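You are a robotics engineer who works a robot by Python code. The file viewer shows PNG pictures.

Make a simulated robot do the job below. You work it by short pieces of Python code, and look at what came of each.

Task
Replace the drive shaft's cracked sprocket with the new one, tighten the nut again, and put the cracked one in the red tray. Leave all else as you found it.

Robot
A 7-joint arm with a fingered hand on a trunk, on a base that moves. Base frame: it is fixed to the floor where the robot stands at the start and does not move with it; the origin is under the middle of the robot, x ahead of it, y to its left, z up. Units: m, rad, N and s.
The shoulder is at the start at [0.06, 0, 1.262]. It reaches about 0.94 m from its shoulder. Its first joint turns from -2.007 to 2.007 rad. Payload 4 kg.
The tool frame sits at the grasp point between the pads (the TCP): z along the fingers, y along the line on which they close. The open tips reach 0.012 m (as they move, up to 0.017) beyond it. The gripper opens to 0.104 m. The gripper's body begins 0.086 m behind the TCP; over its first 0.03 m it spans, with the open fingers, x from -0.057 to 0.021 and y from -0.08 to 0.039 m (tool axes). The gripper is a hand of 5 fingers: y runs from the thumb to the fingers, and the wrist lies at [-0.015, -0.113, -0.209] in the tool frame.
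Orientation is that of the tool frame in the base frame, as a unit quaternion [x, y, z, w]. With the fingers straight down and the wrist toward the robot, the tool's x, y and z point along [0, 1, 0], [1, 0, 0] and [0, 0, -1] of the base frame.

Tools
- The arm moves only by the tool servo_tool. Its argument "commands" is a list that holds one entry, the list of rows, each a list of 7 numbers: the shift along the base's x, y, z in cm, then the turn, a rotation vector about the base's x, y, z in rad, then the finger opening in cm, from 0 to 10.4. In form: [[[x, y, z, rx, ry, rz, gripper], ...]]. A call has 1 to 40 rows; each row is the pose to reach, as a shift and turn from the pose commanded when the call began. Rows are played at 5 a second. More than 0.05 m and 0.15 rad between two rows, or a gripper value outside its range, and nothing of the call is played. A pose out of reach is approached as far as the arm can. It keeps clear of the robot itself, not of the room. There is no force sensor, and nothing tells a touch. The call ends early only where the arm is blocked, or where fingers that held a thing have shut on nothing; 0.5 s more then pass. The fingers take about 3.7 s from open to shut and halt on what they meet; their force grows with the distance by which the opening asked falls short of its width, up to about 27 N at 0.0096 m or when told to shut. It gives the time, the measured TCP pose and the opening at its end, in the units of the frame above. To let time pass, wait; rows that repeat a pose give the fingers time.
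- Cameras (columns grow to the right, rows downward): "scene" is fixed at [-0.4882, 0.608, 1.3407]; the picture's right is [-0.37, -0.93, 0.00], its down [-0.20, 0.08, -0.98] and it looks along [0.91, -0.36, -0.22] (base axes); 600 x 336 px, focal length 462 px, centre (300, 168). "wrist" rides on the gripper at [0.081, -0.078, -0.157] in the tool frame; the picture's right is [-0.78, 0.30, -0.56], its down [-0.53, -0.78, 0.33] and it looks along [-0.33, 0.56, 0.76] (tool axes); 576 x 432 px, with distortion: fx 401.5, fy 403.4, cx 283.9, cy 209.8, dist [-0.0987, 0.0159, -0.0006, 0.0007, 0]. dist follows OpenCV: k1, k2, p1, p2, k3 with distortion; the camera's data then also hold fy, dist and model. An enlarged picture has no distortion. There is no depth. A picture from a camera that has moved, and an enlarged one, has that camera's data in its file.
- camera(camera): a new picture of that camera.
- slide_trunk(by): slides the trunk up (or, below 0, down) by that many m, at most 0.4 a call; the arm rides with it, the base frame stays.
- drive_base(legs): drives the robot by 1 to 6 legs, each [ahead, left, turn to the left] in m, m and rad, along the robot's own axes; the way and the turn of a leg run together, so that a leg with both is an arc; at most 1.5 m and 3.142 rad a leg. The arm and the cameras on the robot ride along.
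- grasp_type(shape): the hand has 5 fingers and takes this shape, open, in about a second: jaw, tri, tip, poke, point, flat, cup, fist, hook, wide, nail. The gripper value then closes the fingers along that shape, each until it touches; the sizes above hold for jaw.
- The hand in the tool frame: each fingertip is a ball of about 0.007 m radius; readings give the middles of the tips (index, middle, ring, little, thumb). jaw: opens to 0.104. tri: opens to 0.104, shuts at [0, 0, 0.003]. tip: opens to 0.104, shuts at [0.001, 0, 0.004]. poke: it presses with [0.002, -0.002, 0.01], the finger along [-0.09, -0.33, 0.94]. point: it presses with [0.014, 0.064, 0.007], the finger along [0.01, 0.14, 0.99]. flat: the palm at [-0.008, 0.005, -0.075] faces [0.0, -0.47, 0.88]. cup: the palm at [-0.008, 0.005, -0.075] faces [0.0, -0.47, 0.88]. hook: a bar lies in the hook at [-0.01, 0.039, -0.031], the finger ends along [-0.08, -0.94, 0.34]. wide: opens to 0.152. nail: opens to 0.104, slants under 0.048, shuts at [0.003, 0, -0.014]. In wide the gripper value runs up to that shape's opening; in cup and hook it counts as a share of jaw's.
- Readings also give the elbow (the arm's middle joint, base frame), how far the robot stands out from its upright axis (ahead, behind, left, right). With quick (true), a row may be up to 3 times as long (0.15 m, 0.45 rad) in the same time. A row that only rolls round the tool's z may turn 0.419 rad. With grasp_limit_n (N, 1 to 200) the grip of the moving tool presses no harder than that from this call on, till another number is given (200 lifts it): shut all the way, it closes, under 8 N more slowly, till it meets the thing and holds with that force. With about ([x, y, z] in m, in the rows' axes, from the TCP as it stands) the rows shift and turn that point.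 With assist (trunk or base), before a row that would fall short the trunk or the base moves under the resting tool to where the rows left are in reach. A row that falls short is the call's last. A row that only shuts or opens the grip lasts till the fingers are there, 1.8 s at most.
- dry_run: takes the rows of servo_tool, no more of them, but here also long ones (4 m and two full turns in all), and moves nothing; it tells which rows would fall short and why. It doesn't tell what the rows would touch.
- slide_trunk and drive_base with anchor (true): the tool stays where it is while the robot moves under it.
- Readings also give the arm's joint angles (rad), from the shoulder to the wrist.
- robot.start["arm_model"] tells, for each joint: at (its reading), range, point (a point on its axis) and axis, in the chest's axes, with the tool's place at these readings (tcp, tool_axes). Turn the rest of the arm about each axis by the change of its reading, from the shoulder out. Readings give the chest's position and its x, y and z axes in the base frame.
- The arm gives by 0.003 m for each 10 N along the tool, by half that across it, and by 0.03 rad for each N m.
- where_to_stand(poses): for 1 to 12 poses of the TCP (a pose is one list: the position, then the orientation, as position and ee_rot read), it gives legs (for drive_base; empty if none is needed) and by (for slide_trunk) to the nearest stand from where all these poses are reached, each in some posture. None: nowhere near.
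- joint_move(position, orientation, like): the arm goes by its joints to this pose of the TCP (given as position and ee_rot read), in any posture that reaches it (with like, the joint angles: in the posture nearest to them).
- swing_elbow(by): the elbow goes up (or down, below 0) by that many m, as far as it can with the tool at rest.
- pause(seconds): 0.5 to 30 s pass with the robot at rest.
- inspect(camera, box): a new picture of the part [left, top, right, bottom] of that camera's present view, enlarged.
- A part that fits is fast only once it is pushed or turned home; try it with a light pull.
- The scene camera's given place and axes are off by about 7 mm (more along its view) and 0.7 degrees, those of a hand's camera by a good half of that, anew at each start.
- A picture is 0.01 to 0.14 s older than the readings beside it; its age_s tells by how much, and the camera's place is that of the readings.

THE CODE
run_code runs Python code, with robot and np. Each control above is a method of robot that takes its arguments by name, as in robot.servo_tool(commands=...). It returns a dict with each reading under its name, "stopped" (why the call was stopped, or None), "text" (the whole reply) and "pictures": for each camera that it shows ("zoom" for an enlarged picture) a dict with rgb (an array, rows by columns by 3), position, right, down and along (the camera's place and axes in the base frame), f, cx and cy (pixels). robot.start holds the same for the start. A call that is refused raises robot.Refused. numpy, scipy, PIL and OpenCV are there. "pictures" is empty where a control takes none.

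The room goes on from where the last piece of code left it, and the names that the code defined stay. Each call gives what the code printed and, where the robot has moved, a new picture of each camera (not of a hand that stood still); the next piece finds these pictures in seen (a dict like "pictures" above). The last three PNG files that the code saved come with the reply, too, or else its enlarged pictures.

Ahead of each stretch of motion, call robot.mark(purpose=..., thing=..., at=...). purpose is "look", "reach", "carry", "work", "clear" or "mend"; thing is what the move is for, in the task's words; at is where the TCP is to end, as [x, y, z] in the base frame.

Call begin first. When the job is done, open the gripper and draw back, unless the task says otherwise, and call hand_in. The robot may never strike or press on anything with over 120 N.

Request:
begin()

```text
The code runs in /workdir/runs/start0.
t: 0.0
position: [0.389, -0.2534, 1.2258]
ee_rot: [0.707, 0.708, 0.0, 0.0]
width: 0.104
shape: jaw
fingertips: [[0.0058, 0.0581, 0.0032], [-0.0114, 0.0594, 0.0045], [-0.0278, 0.0588, 0.0002], [-0.0437, 0.0562, -0.0184], [-0.0003, -0.0589, 0.0023]]
joint angles: [1.025, 0.115, 0.136, 1.974, 0.726, 0.754, -1.358]
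elbow: [0.0805, -0.0356, 1.6078]
trunk travel left (down, up): [-0.842, 0.148]
robot x, y, heading: [0.0002, -0.0026, -0.0]
stands out: [0.465, 0.276, 0.276, 0.322]
chest position: [0.0008, -0.0002, 1.2622]
chest axes: [[1.0, 0.0, -0.0006], [0.0, 1.0, 0.0], [0.0006, 0.0, 1.0]]
at 0 s; pictures: scene, wrist
```

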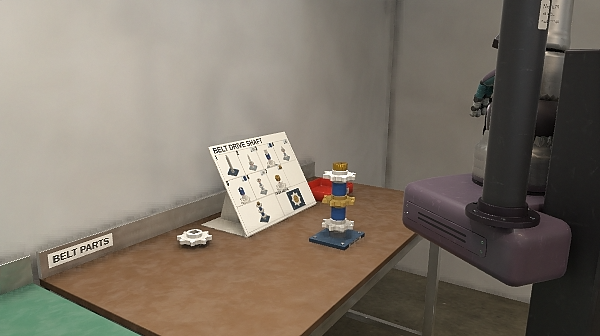

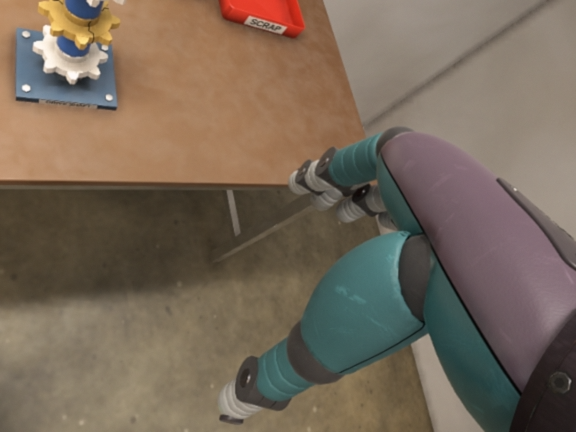

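```python
import json
from PIL import Image
s=robot.start
for k,v in s.items():
    if k not in('pictures','text'): print(k,v)
for k,v in s['pictures'].items():
    print(k,{a:b for a,b in v.items() if a!='rgb'})
r=robot.inspect(camera='scene',box=[200,125,320,245])
z=r['pictures']['zoom'];print({a:b for a,b in z.items() if a!='rgb'},z['rgb'].shape)
Image.fromarray(z['rgb']).save('a.png')
r=robot.inspect(camera='scene',box=[290,155,390,255]);Image.fromarray(r['pictures']['zoom']['rgb']).save('b.png'); zs0=r['pictures']['zoom']
r=robot.inspect(camera='scene',box=[165,210,225,260]);Image.fromarray(r['pictures']['zoom']['rgb']).save('c.png'); zn0=r['pictures']['zoom']
```

```text
stopped None
t 0.0
position [0.389, -0.2534, 1.2258]
ee_rot [0.707, 0.708, 0.0, 0.0]
width 0.104
shape jaw
fingertips [[0.0058, 0.0581, 0.0032], [-0.0114, 0.0594, 0.0045], [-0.0278, 0.0588, 0.0002], [-0.0437, 0.0562, -0.0184], [-0.0003, -0.0589, 0.0023]]
joint angles [1.025, 0.115, 0.136, 1.974, 0.726, 0.754, -1.358]
elbow [0.0805, -0.0356, 1.6078]
trunk travel left (down, up) [-0.842, 0.148]
robot x, y, heading [0.0002, -0.0026, -0.0]
stands out [0.465, 0.276, 0.276, 0.322]
chest position [0.0008, -0.0002, 1.2622]
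chest axes [[1.0, 0.0, -0.0006], [0.0, 1.0, 0.0], [0.0006, 0.0, 1.0]]
arm_model {'at': [1.02416, 0.11537, 0.13631, 1.97449, 0.72571, 0.75451, -1.35856], 'range': [[-1.95477, 1.95477], [-0.31416, 2.70526], [-2.56563, 2.56563], [0.03491, 2.6529], [-2.86234, 2.86234], [-2.00713, 2.00713], [-3.00197, 3.00197]], 'point': [[0.0593, 0.0, -0.0999], [0.0592, 0.0, 0.0001], [0.0654, -0.0103, 0.1045], [0.08, -0.0344, 0.3478], [0.142, -0.1094, 0.2924], [0.2738, -0.2688, 0.1747], [0.316, -0.2688, 0.1188]], 'axis': [[0.0006, 0.0, -1.0], [0.8543, 0.5197, 0.0005], [0.0593, -0.0984, 0.9934], [0.7762, 0.6302, 0.0161], [0.5539, -0.6696, -0.4947], [0.7804, 0.2106, 0.5887], [0.6023, -0.0001, -0.7983]], 'slides': [False, False, False, False, False, False, False], 'tcp': [0.3874, -0.2538, -0.0345], 'tool_axes': [[0.0, 1.0, -0.0001], [1.0, 0.0, 0.0005], [0.0005, -0.0001, -1.0]]}
scene {'position': array([-0.4882,  0.608 ,  1.3407]), 'right': array([-0.3693, -0.9293,  0.    ]), 'down': array([-0.2019,  0.0802, -0.9761]), 'along': array([ 0.9071, -0.3604, -0.2172]), 'f': 461.6, 'cx': 300.0, 'cy': 168.0, 'age_s': 0.049}
wrist {'position': array([ 0.3114, -0.1737,  1.3836]), 'right': array([ 0.2949, -0.7768,  0.5564]), 'down': array([-0.7771, -0.5338, -0.3333]), 'along': array([ 0.556 , -0.3341, -0.7611]), 'f': 401.5, 'cx': 283.9, 'cy': 209.8, 'fy': 403.4, 'dist': array([-0.0987,  0.0159, -0.0006,  0.0007,  0.    ]), 'model': 'radial', 'age_s': 0.03}
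{'position': array([-0.4882,  0.608 ,  1.3407]), 'right': array([-0.3693, -0.9293,  0.    ]), 'down': array([-0.2019,  0.0802, -0.9761]), 'along': array([ 0.9071, -0.3604, -0.2172]), 'f': 1292.4, 'cx': 412.0, 'cy': 120.4, 'age_s': 0.049} (336, 600, 3)
at 0 s; pictures: a.png, b.png, c.png
```

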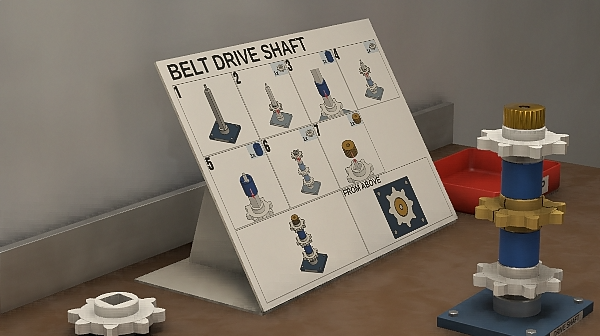

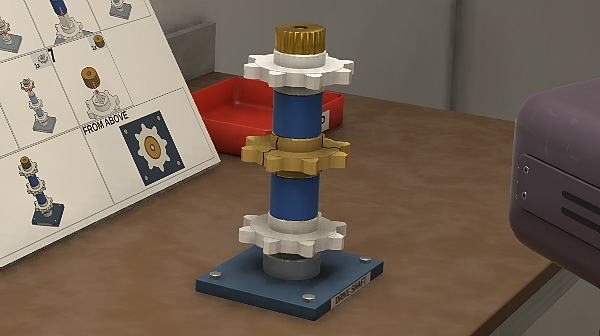

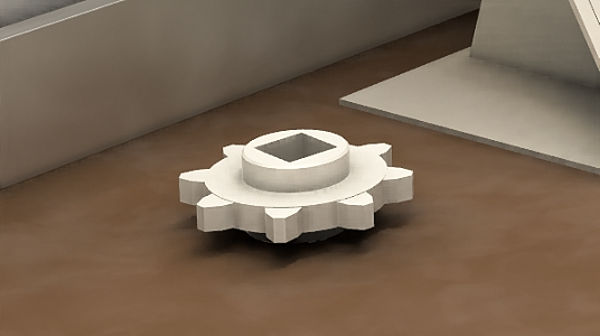

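```python
def zoom(cam,box,name=None):
    z=robot.inspect(camera=cam,box=box)['pictures']['zoom']
    if name: Image.fromarray(z['rgb']).save(name)
    return z
def mosaic(zs,name,cols=2):
    a=[z['rgb'] if isinstance(z,dict) else z for z in zs]
    while len(a)%cols: a.append(np.zeros_like(a[0]))
    Image.fromarray(np.vstack([np.hstack(a[i:i+cols]) for i in range(0,len(a),cols)])).save(name)
mosaic([zoom('scene',b) for b in ([210,148,265,180],[245,140,300,172],[222,175,277,207],[255,165,310,197])],'a.png')
mosaic([zoom('scene',b) for b in ([236,196,291,228],[270,184,325,216])],'b.png',1)
mosaic([zoom('scene',b) for b in ([312,157,368,189],[312,184,368,216],[312,210,368,242],[305,220,370,255])],'c.png')
```

```text
at 0 s; pictures: a.png, b.png, c.png
```

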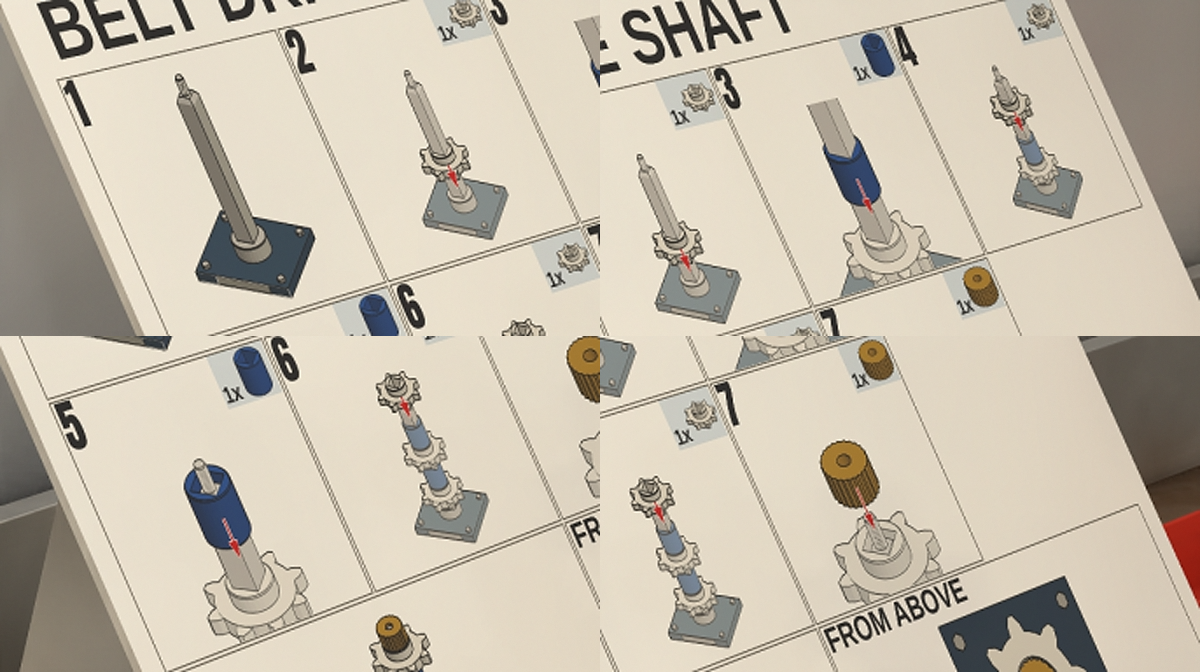

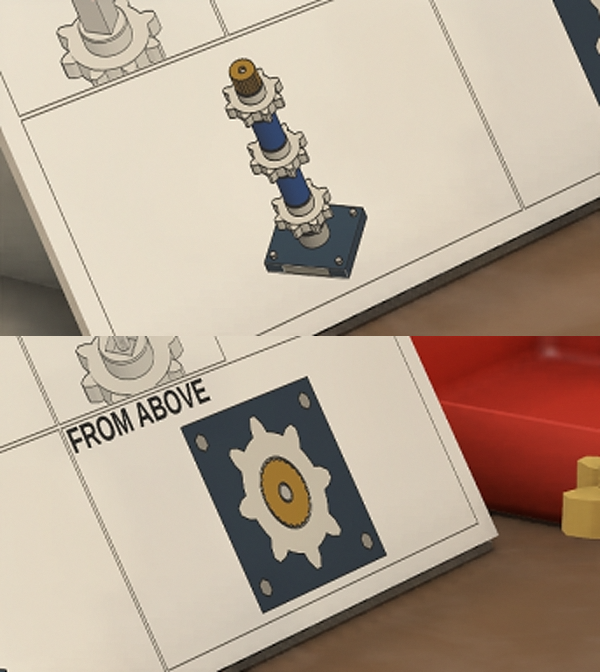

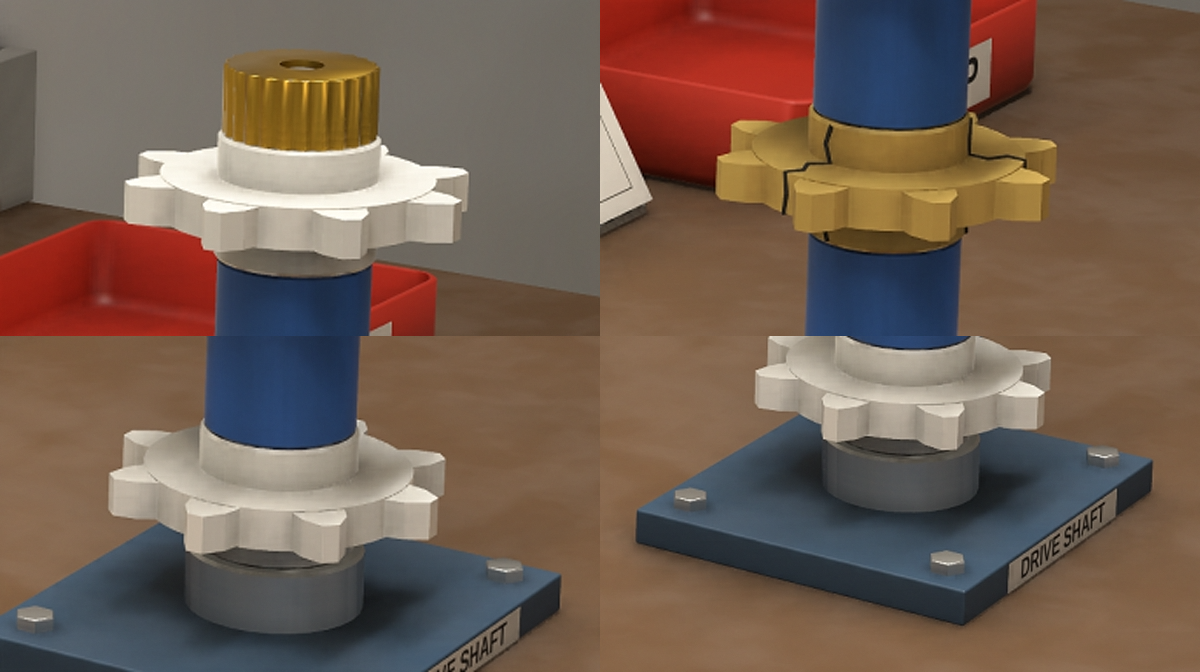

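```python
w0=robot.camera(camera='wrist')['pictures']['wrist']
zw0=zoom('wrist',[0,0,160,120],'a.png')
print({a:b for a,b in zw0.items() if a!='rgb'})
zw1=zoom('wrist',[200,0,330,90],'b.png')
z=zoom('scene',[283,186,311,212]);Image.fromarray(z['rgb']).resize((1200,672),Image.LANCZOS).save('c.png')
```

```text
{'position': array([ 0.3114, -0.1737,  1.3836]), 'right': array([ 0.2949, -0.7768,  0.5564]), 'down': array([-0.7771, -0.5338, -0.3333]), 'along': array([ 0.556 , -0.3341, -0.7611]), 'f': 1271.2, 'cx': 974.1, 'cy': 718.6, 'age_s': 0.03}
at 0 s; pictures: a.png, b.png, c.png
```

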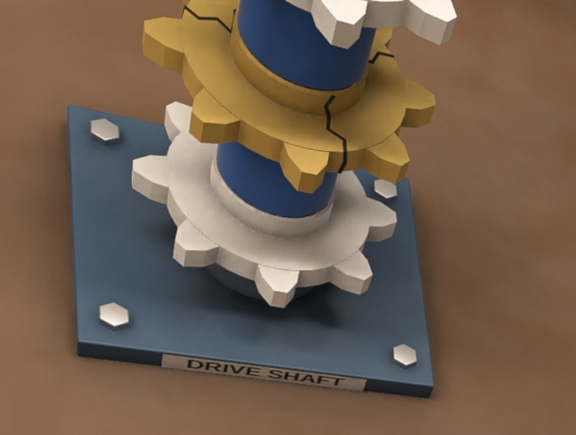

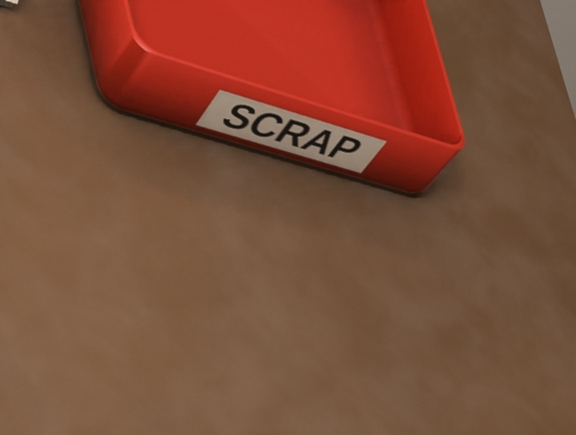

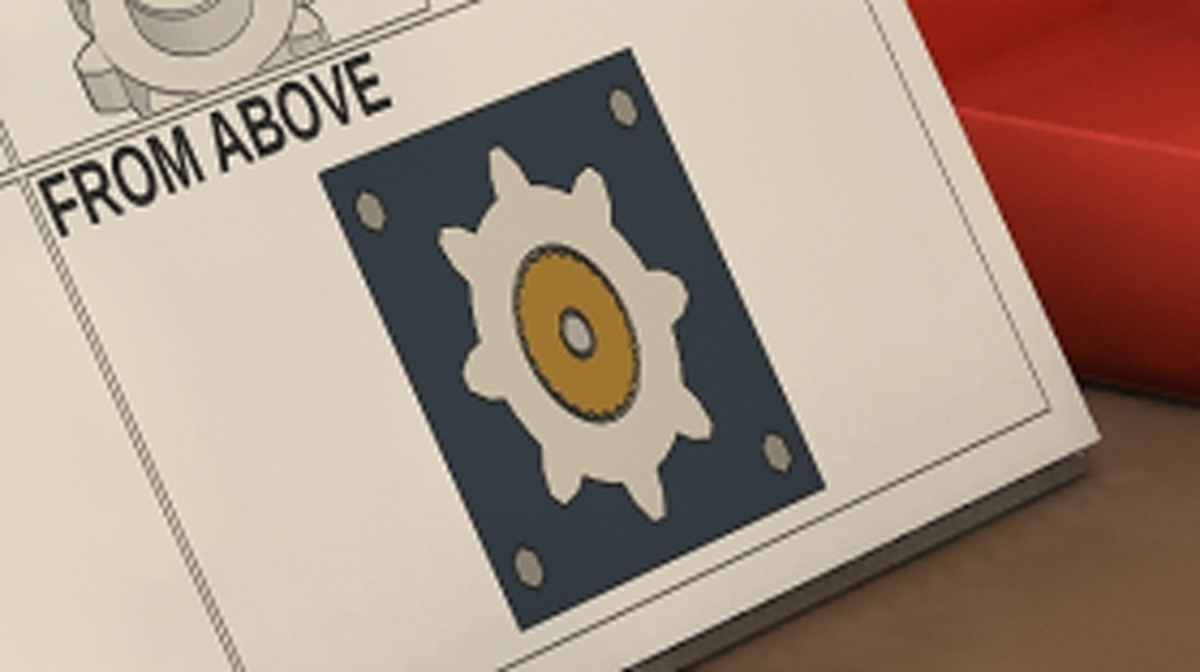

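```python
import cv2
from scipy.spatial.transform import Rotation as Rot
from scipy.optimize import least_squares
def ray(c,u,v):
    if 'dist' in c and c.get('dist') is not None:
        K=np.array([[c['f'],0,c['cx']],[0,c.get('fy',c['f']),c['cy']],[0,0,1]])
        x,y=cv2.undistortPoints(np.array([[[u,v]]],float),K,np.array(c['dist']))[0,0]
    else:
        x=(u-c['cx'])/c['f'];y=(v-c['cy'])/c.get('fy',c['f'])
    d=x*c['right']+y*c['down']+c['along']
    return np.array(c['position']),d/np.linalg.norm(d)
def proj(c,P):
    P=np.atleast_2d(P)-c['position']
    z=P@c['along'];x=P@c['right']/z;y=P@c['down']/z
    if 'dist' in c and c.get('dist') is not None:
        k1,k2,p1,p2,k3=c['dist'];r2=x*x+y*y;g=1+k1*r2+k2*r2*r2+k3*r2**3
        x,y=x*g+2*p1*x*y+p2*(r2+2*x*x),y*g+p1*(r2+2*y*y)+2*p2*x*y
    return np.stack([c['f']*x+c['cx'],c.get('fy',c['f'])*y+c['cy']],1)
def tri(*obs):
    A=np.zeros((3,3));b=np.zeros(3);rs=[ray(*o) for o in obs]
    for p,d in rs:
        M=np.eye(3)-np.outer(d,d);A+=M;b+=M@p
    X=np.linalg.solve(A,b)
    return X,[float(np.linalg.norm(np.cross(X-p,d))) for p,d in rs]
def onz(c,u,v,z):
    p,d=ray(c,u,v);return p+d*(z-p[2])/d[2]
np.set_printoptions(precision=4,suppress=True,linewidth=160)
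zb=zoom('scene',[305,220,370,255])
for a,b in [((90,159),(104,130)),((347,223),(113,313)),((503,118),(404,354)),((37,176),(68,106)),((365,259),(78,342)),((553,124),(433,386)),((365,289),(79,355))]:
    print(tri((zb,*a),(zw0,*b)))
```

```text
(array([0.7141, 0.0785, 0.8333]), [0.005036390328142611, 0.005036390328142482])
(array([0.6381, 0.0235, 0.8321]), [0.004249885387585626, 0.004249885387585547])
(array([ 0.7059, -0.0696,  0.831 ]), [0.0041761556537768495, 0.004176155653777062])
(array([0.7171, 0.096 , 0.8288]), [0.005031185507365029, 0.005031185507364951])
(array([0.6203, 0.0259, 0.8271]), [0.004377015436002986, 0.004377015436002887])
(array([ 0.7026, -0.0874,  0.8274]), [0.004426209779175123, 0.004426209779175153])
(array([0.6208, 0.0256, 0.8171]), [0.004263945485507548, 0.004263945485507513])
at 0 s; pictures: 019_zoom.png
```

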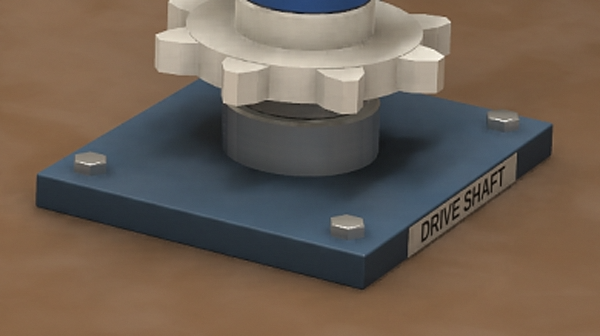

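```python
zt=zoom('scene',[312,157,368,189]); zm=zoom('scene',[312,184,368,216]); zl=zoom('scene',[312,210,368,242])
sc=robot.start['pictures']['scene']
def atrange(c,u,v,ax):
    p,d=ray(c,u,v); n=np.array([ax[0]-p[0],ax[1]-p[1],0]);L=np.linalg.norm(n);n/=L
    return p+d*L/(d@n)
ax=(0.710,0.004)
for name,c,a,b in [('nut top',zt,(224,63),(380,68)),('nut bot/hub top',zt,(219,134),(383,139)),('hub bot',zt,(218,172),(381,177)),('disc top',zt,(160,170),(437,181)),('sp top',zt,(217,260),(372,265)),
  ('sp bot',zm,(213,108),(369,113)),('ydisc',zm,(207,146),(371,151)),('sp2 top',zm,(208,234),(362,238)),('sp2 bot',zl,(204,91),(357,96)),('hub',zl,(200,130),(359,135)),('collar top',zl,(186,220),(365,225)),('collar bot',zl,(185,268),(363,273))]:
    A=atrange(c,*a,ax);B=atrange(c,*b,ax);print(name,(A+B)/2,np.linalg.norm(A-B))
zt_=0.816
print('new',onz(zn0,296,147,zt_+0.032), np.linalg.norm(onz(zn0,243,150,zt_+0.032)-onz(zn0,349,144,zt_+0.032)))
for p in [(255,147),(303,133),(337,147),(288,162)]: print(onz(zn0,*p,zt_+0.032))
for n,p in [('card',(248,237)),('card',(316,204)),('cardback',(200,224)),('table',(421,236)),('table',(300,336)),('table',(40,283)),('table',(140,334))]:
    print(n,onz(sc,*p,zt_))
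for n,p in [('tray',(110,108)),('tray',(420,195)),('card',(15,5))]: print(n,onz(zw1,*p,zt_))
for n,p in [('tray rim',(140,48)),('tray rim',(464,146))]: print(n,onz(zw1,*p,zt_+.03))
for n,p in [('tab',(0,182)),('tab',(280,184)),('tab',(365,130)),('tab',(325,0))]: print(n,onz(w0,*p,zt_))
ztr=zoom('scene',[295,165,365,210],'a.png')
```

```text
nut top [0.71   0.004  1.0577] 0.043832263491249
nut bot/hub top [0.7099 0.0039 1.0372] 0.04622677655149728
hub bot [0.71   0.0041 1.0262] 0.046026486473962236
disc top [0.7102 0.0044 1.0259] 0.07824825520652261
sp top [0.7105 0.0049 1.0004] 0.043952185831720385
sp bot [0.7106 0.0052 0.9616] 0.04450665100882453
ydisc [0.7108 0.0055 0.9503] 0.04687190800313047
sp2 top [0.7111 0.0061 0.9241] 0.04419326978147127
sp2 bot [0.7113 0.0066 0.8846] 0.044185336435880865
hub [0.7113 0.0067 0.8727] 0.04600164465554719
collar top [0.7117 0.0073 0.8451] 0.05200996435220496
collar bot [0.7117 0.0074 0.8303] 0.0518387105771475
new [0.8596 0.4168 0.848 ] 0.04671742675371196
[0.8664 0.434  0.848 ]
[0.8768 0.4109 0.848 ]
[0.8528 0.3996 0.848 ]
[0.8418 0.4232 0.848 ]
card [0.8391 0.2558 0.816 ]
card [ 1.0834 -0.0831  0.816 ]
cardback [1.0167 0.3745 0.816 ]
table [ 0.6463 -0.2527  0.816 ]
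table [0.2759 0.3044 0.816 ]
table [0.7254 0.8166 0.816 ]
table [0.4006 0.5993 0.816 ]
tray [ 1.0447 -0.1398  0.816 ]
tray [ 1.1589 -0.2919  0.816 ]
card [ 1.058  -0.0795  0.816 ]
tray rim [ 1.0542 -0.1365  0.846 ]
tray rim [ 1.1743 -0.2945  0.846 ]
tab [ 0.5047 -0.0339  0.816 ]
tab [ 0.7706 -0.3964  0.816 ]
tab [ 1.0638 -0.5503  0.816 ]
tab [ 1.3958 -0.3148  0.816 ]
at 0 s; pictures: a.png
```

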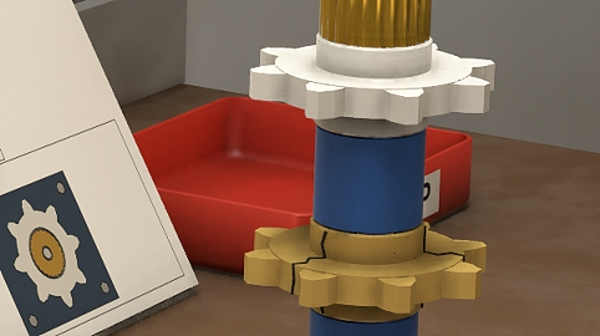

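```python
am=robot.start['arm_model']
Q0=np.array(am['at']);PT=np.array(am['point']);AX=np.array(am['axis']);AX/=np.linalg.norm(AX,axis=1)[:,None];RG=np.array(am['range'])
def fk(q):
    R=np.eye(3);t=np.zeros(3);pts=[]
    for i in range(7):
        pts.append(R@PT[i]+t)
        Ri=Rot.from_rotvec(AX[i]*(q[i]-Q0[i])).as_matrix()
        t=R@(PT[i]-Ri@PT[i])+t;R=R@Ri
    return R@np.array(am['tcp'])+t,R@np.array(am['tool_axes']).T,np.array(pts)
def ori(psi,th=0):
    psi=np.radians(psi);th=np.radians(th)
    a=np.array([np.cos(psi),np.sin(psi),0]);l=np.array([-np.sin(psi),np.cos(psi),0]);up=np.array([0,0,1.])
    x=np.cos(th)*l+np.sin(th)*up
    return np.stack([x,a,np.cross(x,a)],1)
def ik(p,R,q0):
    def f(q):
        P,Rr,_=fk(q)
        return np.r_[(P-p)*10,Rot.from_matrix(Rr@R.T).as_rotvec()*2,0.02*(q-q0)]
    s=least_squares(f,np.clip(q0,RG[:,0]+1e-3,RG[:,1]-1e-3),bounds=(RG[:,0],RG[:,1]))
    return s.x,np.linalg.norm(s.fun[:6])
H=np.radians(36.2);U=np.array([np.cos(H),np.sin(H),0]);V=np.array([-np.sin(H),np.cos(H),0])
def uv(u,v,z): return u*U+v*V+np.array([0,0,z])
print('chest bottom',atrange(sc,510,286,(0.03,0.06)),'front',onz(sc,405,190,1.155))
for su,sv,sz in [(0.14,-0.41,1.16)]:
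    C=np.array([su,sv,sz])
    q=Q0.copy()
    q,e=ik(np.array([0.575,-0.416,1.047])-C,ori(0),q);print(q,e,fk(q)[2][3]);qq=q.copy()
    for sg in (1,-1):
        q=qq.copy()
        for a in range(0,260,10):
            q,e=ik(np.array([0.575,-0.416,1.047])-C,ori(sg*a),q)
            if a%30==0: print(sg*a,q,round(e,3))
    for p,R in [((0.93,-0.16,0.835),ori(-12,30)),((0.93,-0.16,0.835),ori(-35,30)),((0.93,-0.16,0.835),ori(10,0)),((0.84,-0.82,0.84),ori(-70,30)),((0.84,-0.82,0.84),ori(-40,30)),((0.575,-0.416,0.945),ori(0,30))]:
        print(p,ik(np.array(p)-C,R,qq))
def pose(p,R): return list(map(float,p))+list(map(float,Rot.from_matrix(R).as_quat()))
print(robot.where_to_stand(poses=[pose(uv(.575,-.416,1.047),ori(36)),pose(uv(.575,-.416,1.047),ori(150)),pose(uv(.575,-.416,1.047),ori(-80)),pose(uv(.93,-.16,.835),ori(10,30)),pose(uv(.84,-.82,.84),ori(-30,30))])['text'])
```

```text
chest bottom [0.0169 0.0476 0.9978] front [0.0846 0.2081 1.155 ]
[ 0.2663  0.0633  0.1891  2.3186  0.3221  0.1231 -0.3889] 0.003877900625123655 [ 0.0804 -0.0058  0.3494]
0 [ 0.2551  0.0632  0.1797  2.3183  0.3023  0.1232 -0.3676] 0.0
30 [ 0.5927  0.1535  0.3543  2.2235  0.9576  0.4751 -1.5836] 0.0
60 [ 0.6438  0.2952  0.362   2.0504  0.7581  0.816  -1.8842] 0.0
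90 [ 0.6178  0.4395  0.3943  1.8554  0.5185  1.1079 -2.1046] 0.0
120 [ 0.5469  0.5601  0.4432  1.6851  0.2804  1.3584 -2.3289] 0.0
150 [ 0.4575  0.64    0.5011  1.5765  0.0371  1.5508 -2.5878] 0.0
180 [ 0.3752  0.6684  0.5662  1.5558 -0.2184  1.6577 -2.8849] 0.0
210 [ 0.5577  0.819   1.0384  1.6282 -0.6691  1.7892 -3.002 ] 0.0
240 [ 0.6791  1.1055  1.4874  1.8351 -1.1324  2.0071 -3.002 ] 0.247
0 [ 0.2551  0.0632  0.1797  2.3183  0.3023  0.1232 -0.3676] 0.0
-30 [-0.2572  0.088  -0.1228  2.2902 -1.0377  0.4307  1.5543] 0.0
-60 [-0.3582  0.2013 -0.0958  2.1541 -0.8834  0.8222  1.9466] 0.0
-90 [-0.3877  0.3408 -0.1144  1.9649 -0.6495  1.1321  2.2188] 0.0
-120 [-0.3618  0.469  -0.1616  1.7757 -0.4032  1.3751  2.4708] 0.0
-150 [-0.2998  0.5657 -0.2218  1.6282 -0.1457  1.5509  2.7409] 0.0
-180 [-0.2837  0.6287 -0.3752  1.5559  0.1585  1.6458  3.002 ] 0.0
-210 [-0.5968  0.8888 -1.0989  1.5768  0.7432  1.8465  3.002 ] 0.0
-240 [-0.6623  1.1132 -1.4725  1.781   1.1673  2.0071  3.002 ] 0.358
(0.93, -0.16, 0.835) (array([-0.241 ,  1.3762,  0.0445,  0.8736,  0.59  ,  0.1103,  0.0582]), np.float64(0.0009685118986113391))
(0.93, -0.16, 0.835) (array([-0.1375,  1.4218,  0.5265,  0.9075,  1.3916, -0.5303, -0.8452]), np.float64(0.0015586936079033096))
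(0.93, -0.16, 0.835) (array([-0.0741,  1.5839,  1.0025,  0.6103,  1.635 , -0.6878, -2.462 ]), np.float64(0.0031662225332198157))
(0.84, -0.82, 0.84) (array([ 0.5628,  1.3217, -0.0977,  0.983 ,  0.7536,  0.044 ,  0.1135]), np.float64(0.000866245631910898))
(0.84, -0.82, 0.84) (array([ 0.8399,  1.4638,  0.3206,  0.6996,  0.5501,  0.4352, -0.4662]), np.float64(0.0010331894748015773))
(0.575, -0.416, 0.945) (array([ 1.3386,  0.9489,  1.0211,  2.2783,  0.0335, -0.0557, -0.5503]), np.float64(0.0006958970738787794))
legs: [[0.45, -0.075, 0.0]]
by: -0.2
at 0 s; pictures: scene, wrist
```

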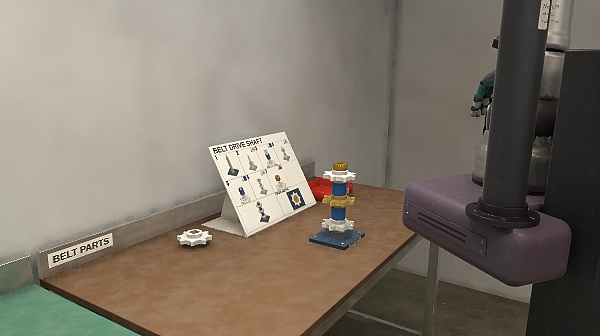

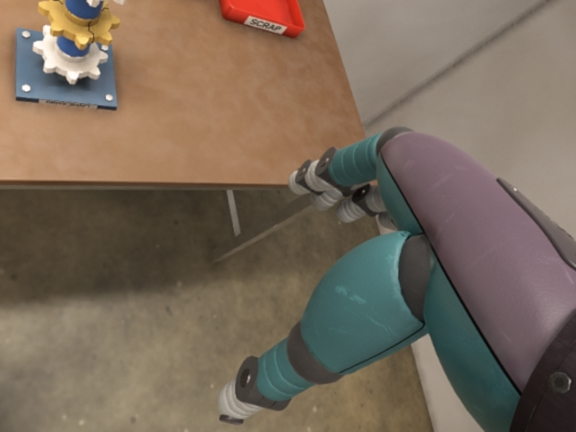

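```python
tgt=uv(0.13,-0.41,0)[:2];ph=H
M=np.array([[np.sin(ph)/ph,-(1-np.cos(ph))/ph],[(1-np.cos(ph))/ph,np.sin(ph)/ph]])
al=np.linalg.solve(M,tgt);print(tgt,al)
robot.mark(purpose='reach',thing='nut',at=[0.71,0.004,1.047])
r=robot.drive_base(legs=[[float(al[0]),float(al[1]),float(ph)]]);print(r['text'])
if not r['stopped']:
    r=robot.slide_trunk(by=-0.16,anchor=True);print(r['text'])
```

```text
[ 0.3471 -0.2541] [ 0.2552 -0.3552]
t: 3.0
position: [0.8047, -0.2211, 1.2264]
ee_rot: [0.448, 0.894, 0.0, -0.001]
width: 0.104
shape: jaw
fingertips: [[0.0058, 0.0581, 0.0032], [-0.0114, 0.0594, 0.0045], [-0.0278, 0.0588, 0.0002], [-0.0437, 0.0562, -0.0184], [-0.0003, -0.0589, 0.0023]]
joint angles: [1.025, 0.115, 0.136, 1.974, 0.724, 0.756, -1.358]
elbow: [0.4242, -0.2275, 1.6064]
trunk travel left (down, up): [-0.842, 0.148]
robot x, y, heading: [0.3447, -0.2491, 0.638]
stands out: [0.465, 0.276, 0.276, 0.322]
chest position: [0.3417, -0.2488, 1.2617]
chest axes: [[0.8017, 0.5977, -0.0007], [-0.5977, 0.8017, 0.0002], [0.0007, 0.0003, 1.0]]
t: 5.8
position: [0.8036, -0.221, 1.2268]
ee_rot: [0.448, 0.894, 0.0, -0.001]
width: 0.104
shape: jaw
fingertips: [[0.0058, 0.0581, 0.0032], [-0.0114, 0.0594, 0.0045], [-0.0278, 0.0588, 0.0002], [-0.0437, 0.0562, -0.0184], [-0.0003, -0.0589, 0.0023]]
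joint angles: [1.018, -0.017, 0.119, 1.634, 0.545, 1.147, -1.031]
elbow: [0.3828, -0.2096, 1.4538]
trunk travel left (down, up): [-0.682, 0.308]
robot x, y, heading: [0.3449, -0.2492, 0.638]
stands out: [0.464, 0.276, 0.276, 0.323]
chest position: [0.3403, -0.249, 1.1031]
chest axes: [[0.8016, 0.5978, -0.0005], [-0.5978, 0.8016, -0.0001], [0.0004, 0.0004, 1.0]]
at 6 s; pictures: scene, wrist
```

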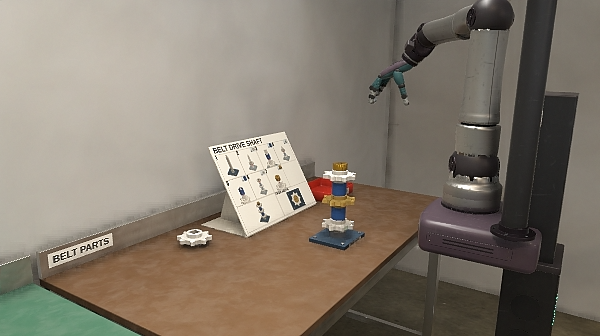

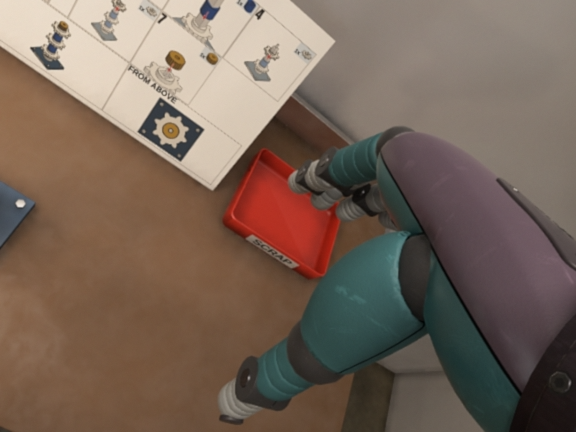

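```python
last=r
w1=seen['wrist']
za=zoom('scene',[360,45,440,110],'a.png')
zw2=zoom('wrist',[200,130,380,290],'b.png')
zw3=zoom('wrist',[0,165,80,225])
mosaic([zoom('wrist',[125,40,225,115]),zoom('wrist',[125,95,225,170]),zoom('wrist',[170,0,240,50]),zw3],'c.png')
def cur():
    return np.array(last['position']),Rot.from_quat(last['ee_rot']).as_matrix()
p0,R0=cur()
def row(p,R,g,p0,R0): return [*map(float,(np.array(p)-p0)*100),*map(float,Rot.from_matrix(R@R0.T).as_rotvec()),float(g)]
S=np.array([0.710,0.004,0])
rows=[]
for a,z in [(-120,1.12),(-120,1.047),(-60,1.047),(0,1.047),(60,1.047),(120,1.047),(170,1.047)]:
    rows.append(row(S+[0,0,z],ori(36.6+a),10.4,p0,R0))
d=robot.dry_run(commands=[rows]);print(d['text']);print(d.keys())
```

```text
every row is in reach
fingertips at the last pose, as now bent (base frame): [[0.661, -0.027, 1.044], [0.652, -0.013, 1.043], [0.645, 0.003, 1.047], [0.64, 0.017, 1.066], [0.763, 0.03, 1.045]]
dict_keys(['stopped', 'text', 'every row is in reach', 'fingertips at the last pose, as now bent (base frame)', 'pictures'])
at 6 s; pictures: scene, wrist, a.png, b.png, c.png
```

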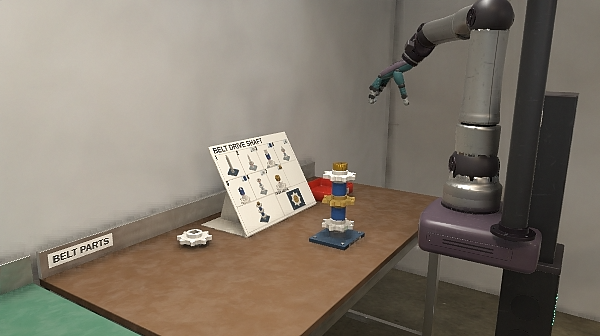

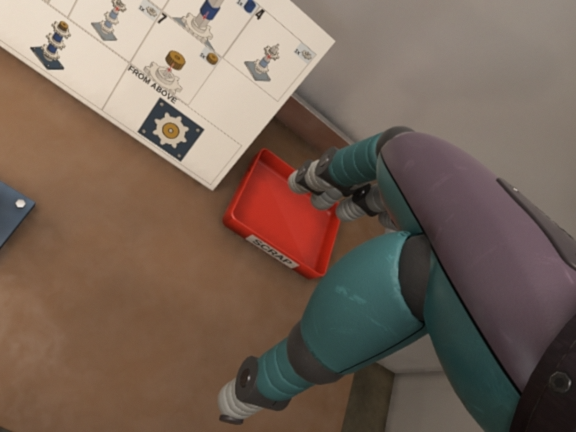

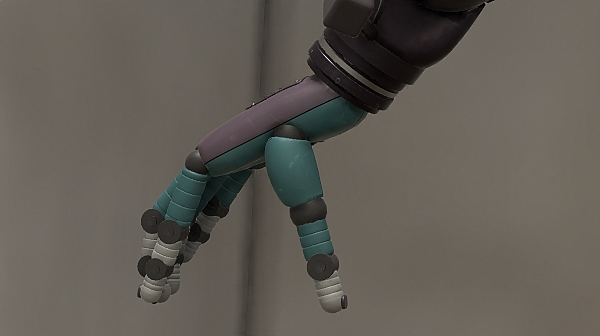

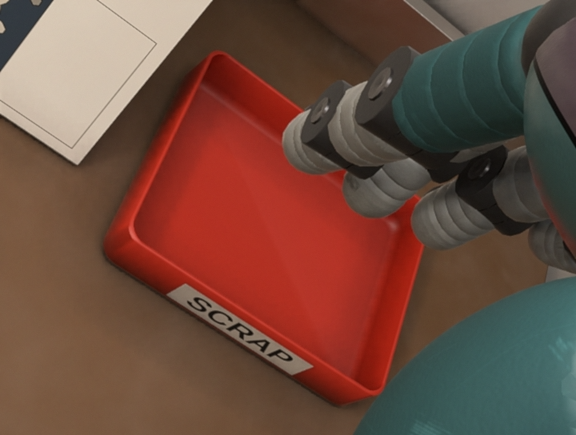

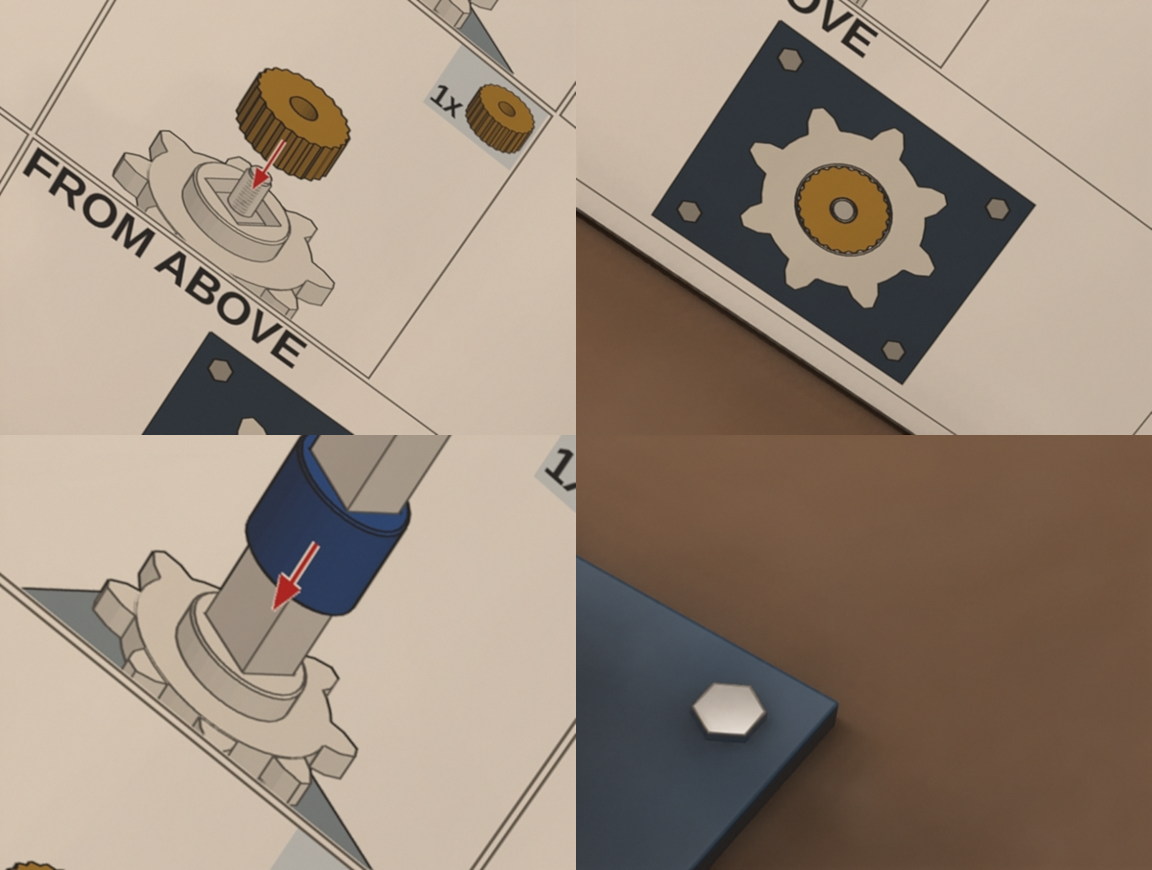

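```python
for lo,hi in [(-150,150),(-170,170),(-185,185),(-200,200)]:
    rows=[]
    for a,z in [(lo/2,1.15),(lo,1.10),(lo,1.047),(lo/2,1.047),(0,1.047),(hi/2,1.047),(hi,1.047)]:
        rows.append([*map(float,(S+[0,0,z]-p0)*100),0,0,float(np.radians(a)),10.4])
    try: print(lo,hi,robot.dry_run(commands=[rows])['text'])
    except robot.Refused as e: print(e)
print(tri((zw3,728-576,710-435),(zw0,385,188)),tri((zw3,837-576,706-435),(zw0,408,178)))
print(tri((zw2,178,284),(zw1,219,90)),tri((zw2,313,367),(zw1,386,141)),tri((zw2,293,376),(zw1,361,173)),tri((zw2,167,295),(zw1,196,125)))
for p in [(215,50),(128,235),(380,395),(425,200)]:
    P=onz(zw2,*p,0.856);print(P,P@U,P@V)
```

```text
-150 150 every row is in reach
fingertips at the last pose, as now bent (base frame): [[0.653, -0.009, 1.044], [0.65, 0.008, 1.043], [0.648, 0.025, 1.047], [0.648, 0.04, 1.066], [0.769, 0.011, 1.045]]
-170 170 every row is in reach
fingertips at the last pose, as now bent (base frame): [[0.661, -0.028, 1.044], [0.652, -0.013, 1.043], [0.645, 0.002, 1.047], [0.64, 0.017, 1.066], [0.763, 0.03, 1.045]]
-185 185 every row is in reach
fingertips at the last pose, as now bent (base frame): [[0.671, -0.039, 1.044], [0.659, -0.027, 1.043], [0.647, -0.015, 1.047], [0.639, -0.002, 1.066], [0.754, 0.043, 1.045]]
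-200 200 would fall short: row 6, 7 (row 6: joint 1, 2 at its end (1 is at the shoulder); short by 0.001 m and 0.698 rad; another posture of the arm reaches the last pose; with assist the robot looks for a place from which the rows are in reach)
fingertips at the last pose, as now bent (base frame): [[0.683, -0.048, 1.044], [0.668, -0.039, 1.043], [0.654, -0.03, 1.047], [0.643, -0.02, 1.066], [0.742, 0.053, 1.045]]
(array([ 0.7727, -0.0188,  0.8381]), [0.0006860202506600348, 0.0006860202506600575]) (array([ 0.79  , -0.0219,  0.8342]), [0.0004604311863256355, 0.0004604311863255895])
(array([ 1.0481, -0.1744,  0.8615]), [0.0013390958297599801, 0.0013390958297599708]) (array([ 1.115 , -0.2548,  0.8558]), [0.000687311942951141, 0.000687311942951183]) (array([ 1.1174, -0.2557,  0.8305]), [0.0005184756008091935, 0.0005184756008092754]) (array([ 1.0586, -0.1755,  0.8304]), [0.0007608648054778259, 0.0007608648054777935])
[ 1.1596 -0.043   0.856 ] 0.9103762182698724 -0.7196211119715482
[ 1.0358 -0.135   0.856 ] 0.7561445660376019 -0.7207186449653192
[ 1.1537 -0.2909  0.856 ] 0.7591429041067157 -0.9161258155761385
[ 1.2748 -0.1915  0.856 ] 0.9156385853136174 -0.9074545883662712
at 6 s; pictures: scene, wrist
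```

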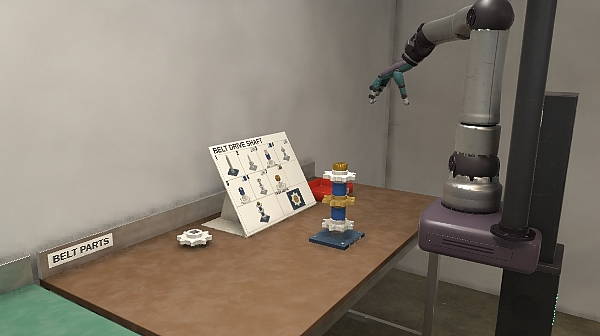

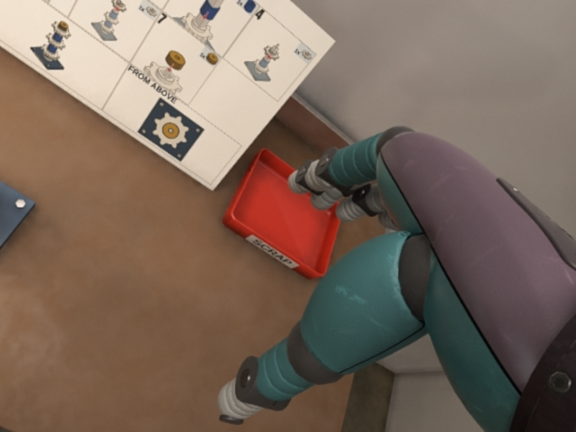

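```python
import pickle
cmd={'p':p0.copy(),'R':R0.copy(),'g':10.4}
LOG=[]
def yawtilt(R):
    return np.degrees(np.arctan2(R[1,1],R[0,1])),np.degrees(np.arcsin(R[2,0])),np.degrees(np.arcsin(R[2,1]))
def mkrows(poses,about=None):
    rows=[];prev=np.zeros(3)
    a_t=np.zeros(3) if about is None else np.array(about)
    for p,R,g in poses:
        rv=Rot.from_matrix(R@cmd['R'].T).as_rotvec();n=np.linalg.norm(rv)
        if n>1e-6:
            c=[rv*(1+k*2*np.pi/n) for k in(-1,0,1)];rv=min(c,key=lambda x:np.linalg.norm(x-prev))
        prev=rv
        rows.append([*map(float,((p+R@a_t)-(cmd['p']+cmd['R']@a_t))*100),*map(float,rv),float(g)])
    return rows
def report(r):
    p=np.array(r['position']);R=Rot.from_quat(r['ee_rot']).as_matrix()
    print('t',r['t'],'stopped',r['stopped'],'p',p,'err mm',(p-cmd['p'])*1000,'yaw/tilt',np.round(yawtilt(R),2),'roterr deg',np.degrees(Rot.from_matrix(R@cmd['R'].T).as_rotvec()).round(2),'w',r['width'])
    print('   q',r['joint angles'],'chest z',r['chest position'][2],'tips',r['fingertips'])
def play(poses,**kw):
    global last
    for i in range(0,len(poses),40):
        ch=poses[i:i+40]
        r=robot.servo_tool(commands=[mkrows(ch)],**kw);last=r
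        cmd['p'],cmd['R'],cmd['g']=np.array(ch[-1][0],float),ch[-1][1].copy(),ch[-1][2]
        LOG.append({k:v for k,v in r.items() if k!='pictures'})
        report(r)
        if r['stopped'] or 'short' in r['text']:
            print(r['text']);return r
    return r
def seg(a,b,dp=0.035,dr=0.13,n=None):
    (p1,R1,g1),(p2,R2,g2)=a,b
    rv=Rot.from_matrix(R2@R1.T).as_rotvec()
    if n is None: n=max(1,int(np.ceil(max(np.linalg.norm(np.array(p2)-p1)/dp,np.linalg.norm(rv)/dr))))
    return [(p1+(np.array(p2)-p1)*k/n,Rot.from_rotvec(rv*k/n).as_matrix()@R1,g1+(g2-g1)*k/n) for k in range(1,n+1)]
def here(): return (cmd['p'].copy(),cmd['R'].copy(),cmd['g'])
def path(*wps,dp=0.035,dr=0.13):
    out=[];a=here()
    for w in wps:
        out+=seg(a,w[:3],w[3] if len(w)>3 else dp,dr);a=out[-1]
    return out
def shot(P,half=0.07,cam='wrist',name=None):
    c=robot.camera(camera=cam)['pictures'][cam]
    u,v=proj(c,P)[0];d=(np.array(P)-c['position'])@c['along'];h=half*c['f']/d
    Hh,W=c['rgb'].shape[:2];w=h*W/Hh
    h=min(h,Hh/2);w=min(w,W/2)
    u=np.clip(u,w,W-w);v=np.clip(v,h,Hh-h)
    z=zoom(cam,[int(round(u-w)),int(round(v-h)),int(round(u+w)),int(round(v+h))],name)
    z['tcp']=cur();return z
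robot.mark(purpose='reach',thing='nut',at=[0.71,0.004,1.05])
last=robot.grasp_type(shape='tri');report(last)
r=play(path((S+[0,0,1.17],ori(36.6-60),9.0)))
A1=shot(S+[0,0,1.04],0.06,name='a.png');A1b=shot(S+[0,0,0.84],0.09,name='b.png');A1f=r['pictures']['wrist']
```

```text
t 6.7 stopped None p [ 0.8036 -0.2211  1.2263] err mm [ 0.  -0.1 -0.5] yaw/tilt [36.77  0.1  -0.05] roterr deg [0. 0. 0.] w 0.1021
   q [1.018, -0.016, 0.119, 1.635, 0.545, 1.147, -1.031] chest z 1.1033 tips [[0.0088, 0.0577, 0.0025], [-0.0083, 0.0591, 0.0034], [-0.0249, -0.0065, -0.0492], [-0.0368, -0.0088, -0.0567], [-0.0003, -0.0589, 0.0023]]
t 11.0 stopped None p [0.7085 0.0037 1.171 ] err mm [-1.5 -0.3  1. ] yaw/tilt [-23.57  -0.13   0.19] roterr deg [-0.19 -0.13 -0.17] w 0.0916
   q [0.15, -0.054, 0.363, 1.824, -0.639, 1.223, 1.447] chest z 1.1007 tips [[0.0093, 0.0495, 0.0062], [-0.0091, 0.0519, 0.0038], [-0.0257, -0.007, -0.0547], [-0.0364, -0.008, -0.0618], [-0.0002, -0.0525, 0.0032]]
Traceback (most recent call last):
  File "code10", line 54, in <module>
    A1=shot(S+[0,0,1.04],0.06,name='a.png');A1b=shot(S+[0,0,0.84],0.09,name='b.png');A1f=r['pictures']['wrist']
                                                                                         ~~~~~~~~~~~~~^^^^^^^^^
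KeyError: 'wrist'
at 11 s; pictures: scene, wrist, a.png, b.png
```

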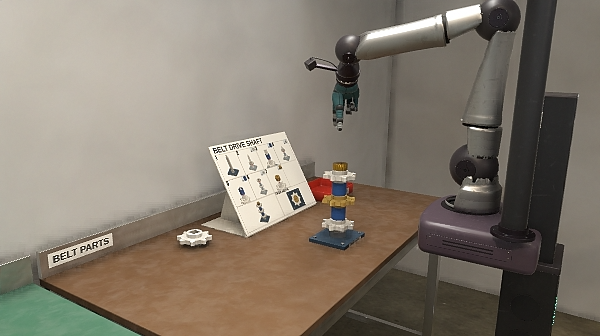

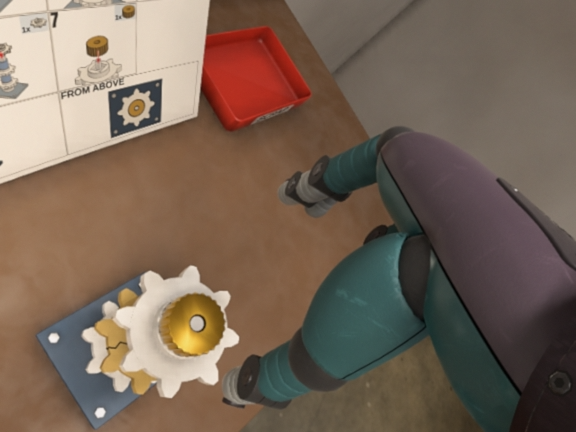

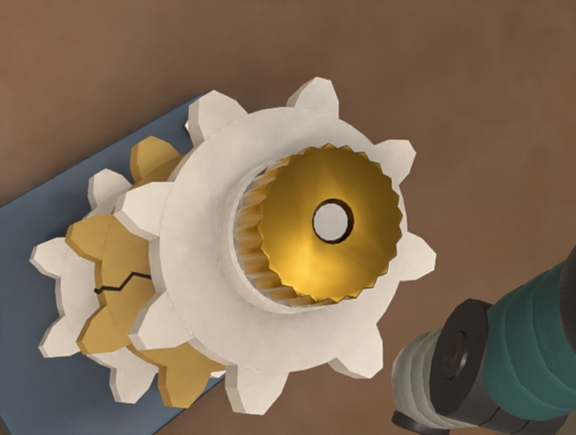

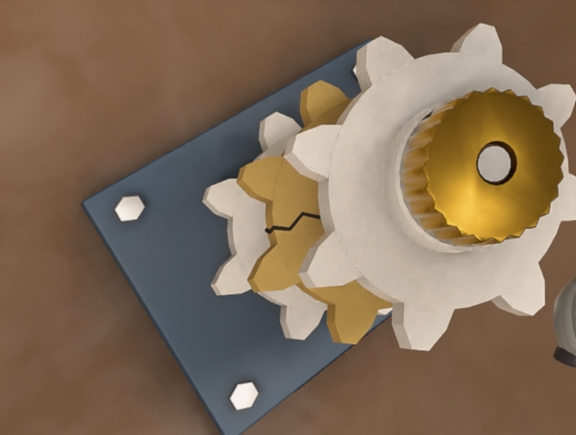

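```python
A1f=seen['wrist']
print(onz(A1,333,221,1.0577),tri((A1,333,221),(zt,302,65)))
r=play(path((S+[0,0,1.10],ori(36.6-150),7.0)))
A2=shot(S+[0,0,1.04],0.06,name='a.png');A2b=shot(S+[0,0,0.84],0.09,name='b.png')
A2s=shot(S+[0,0,1.10],0.08,'scene',name='c.png')
```

```text
[0.7045 0.0003 1.0577] (array([0.7051, 0.0037, 1.0596]), [0.0025715595853895382, 0.0025715595853895365])
t 14.0 stopped None p [0.7095 0.0032 1.0992] err mm [-0.5 -0.8 -0.8] yaw/tilt [-113.54   -0.04    0.36] roterr deg [-0.31  0.18 -0.14] w 0.0701
   q [0.075, 0.447, 0.253, 1.454, -0.319, 1.874, 2.812] chest z 1.1006 tips [[0.0085, 0.0432, 0.003], [-0.0092, 0.0412, 0.0042], [-0.0257, -0.007, -0.0547], [-0.037, -0.0086, -0.0621], [-0.0009, -0.0414, 0.003]]
at 14 s; pictures: scene, wrist, a.png, b.png, c.png
```

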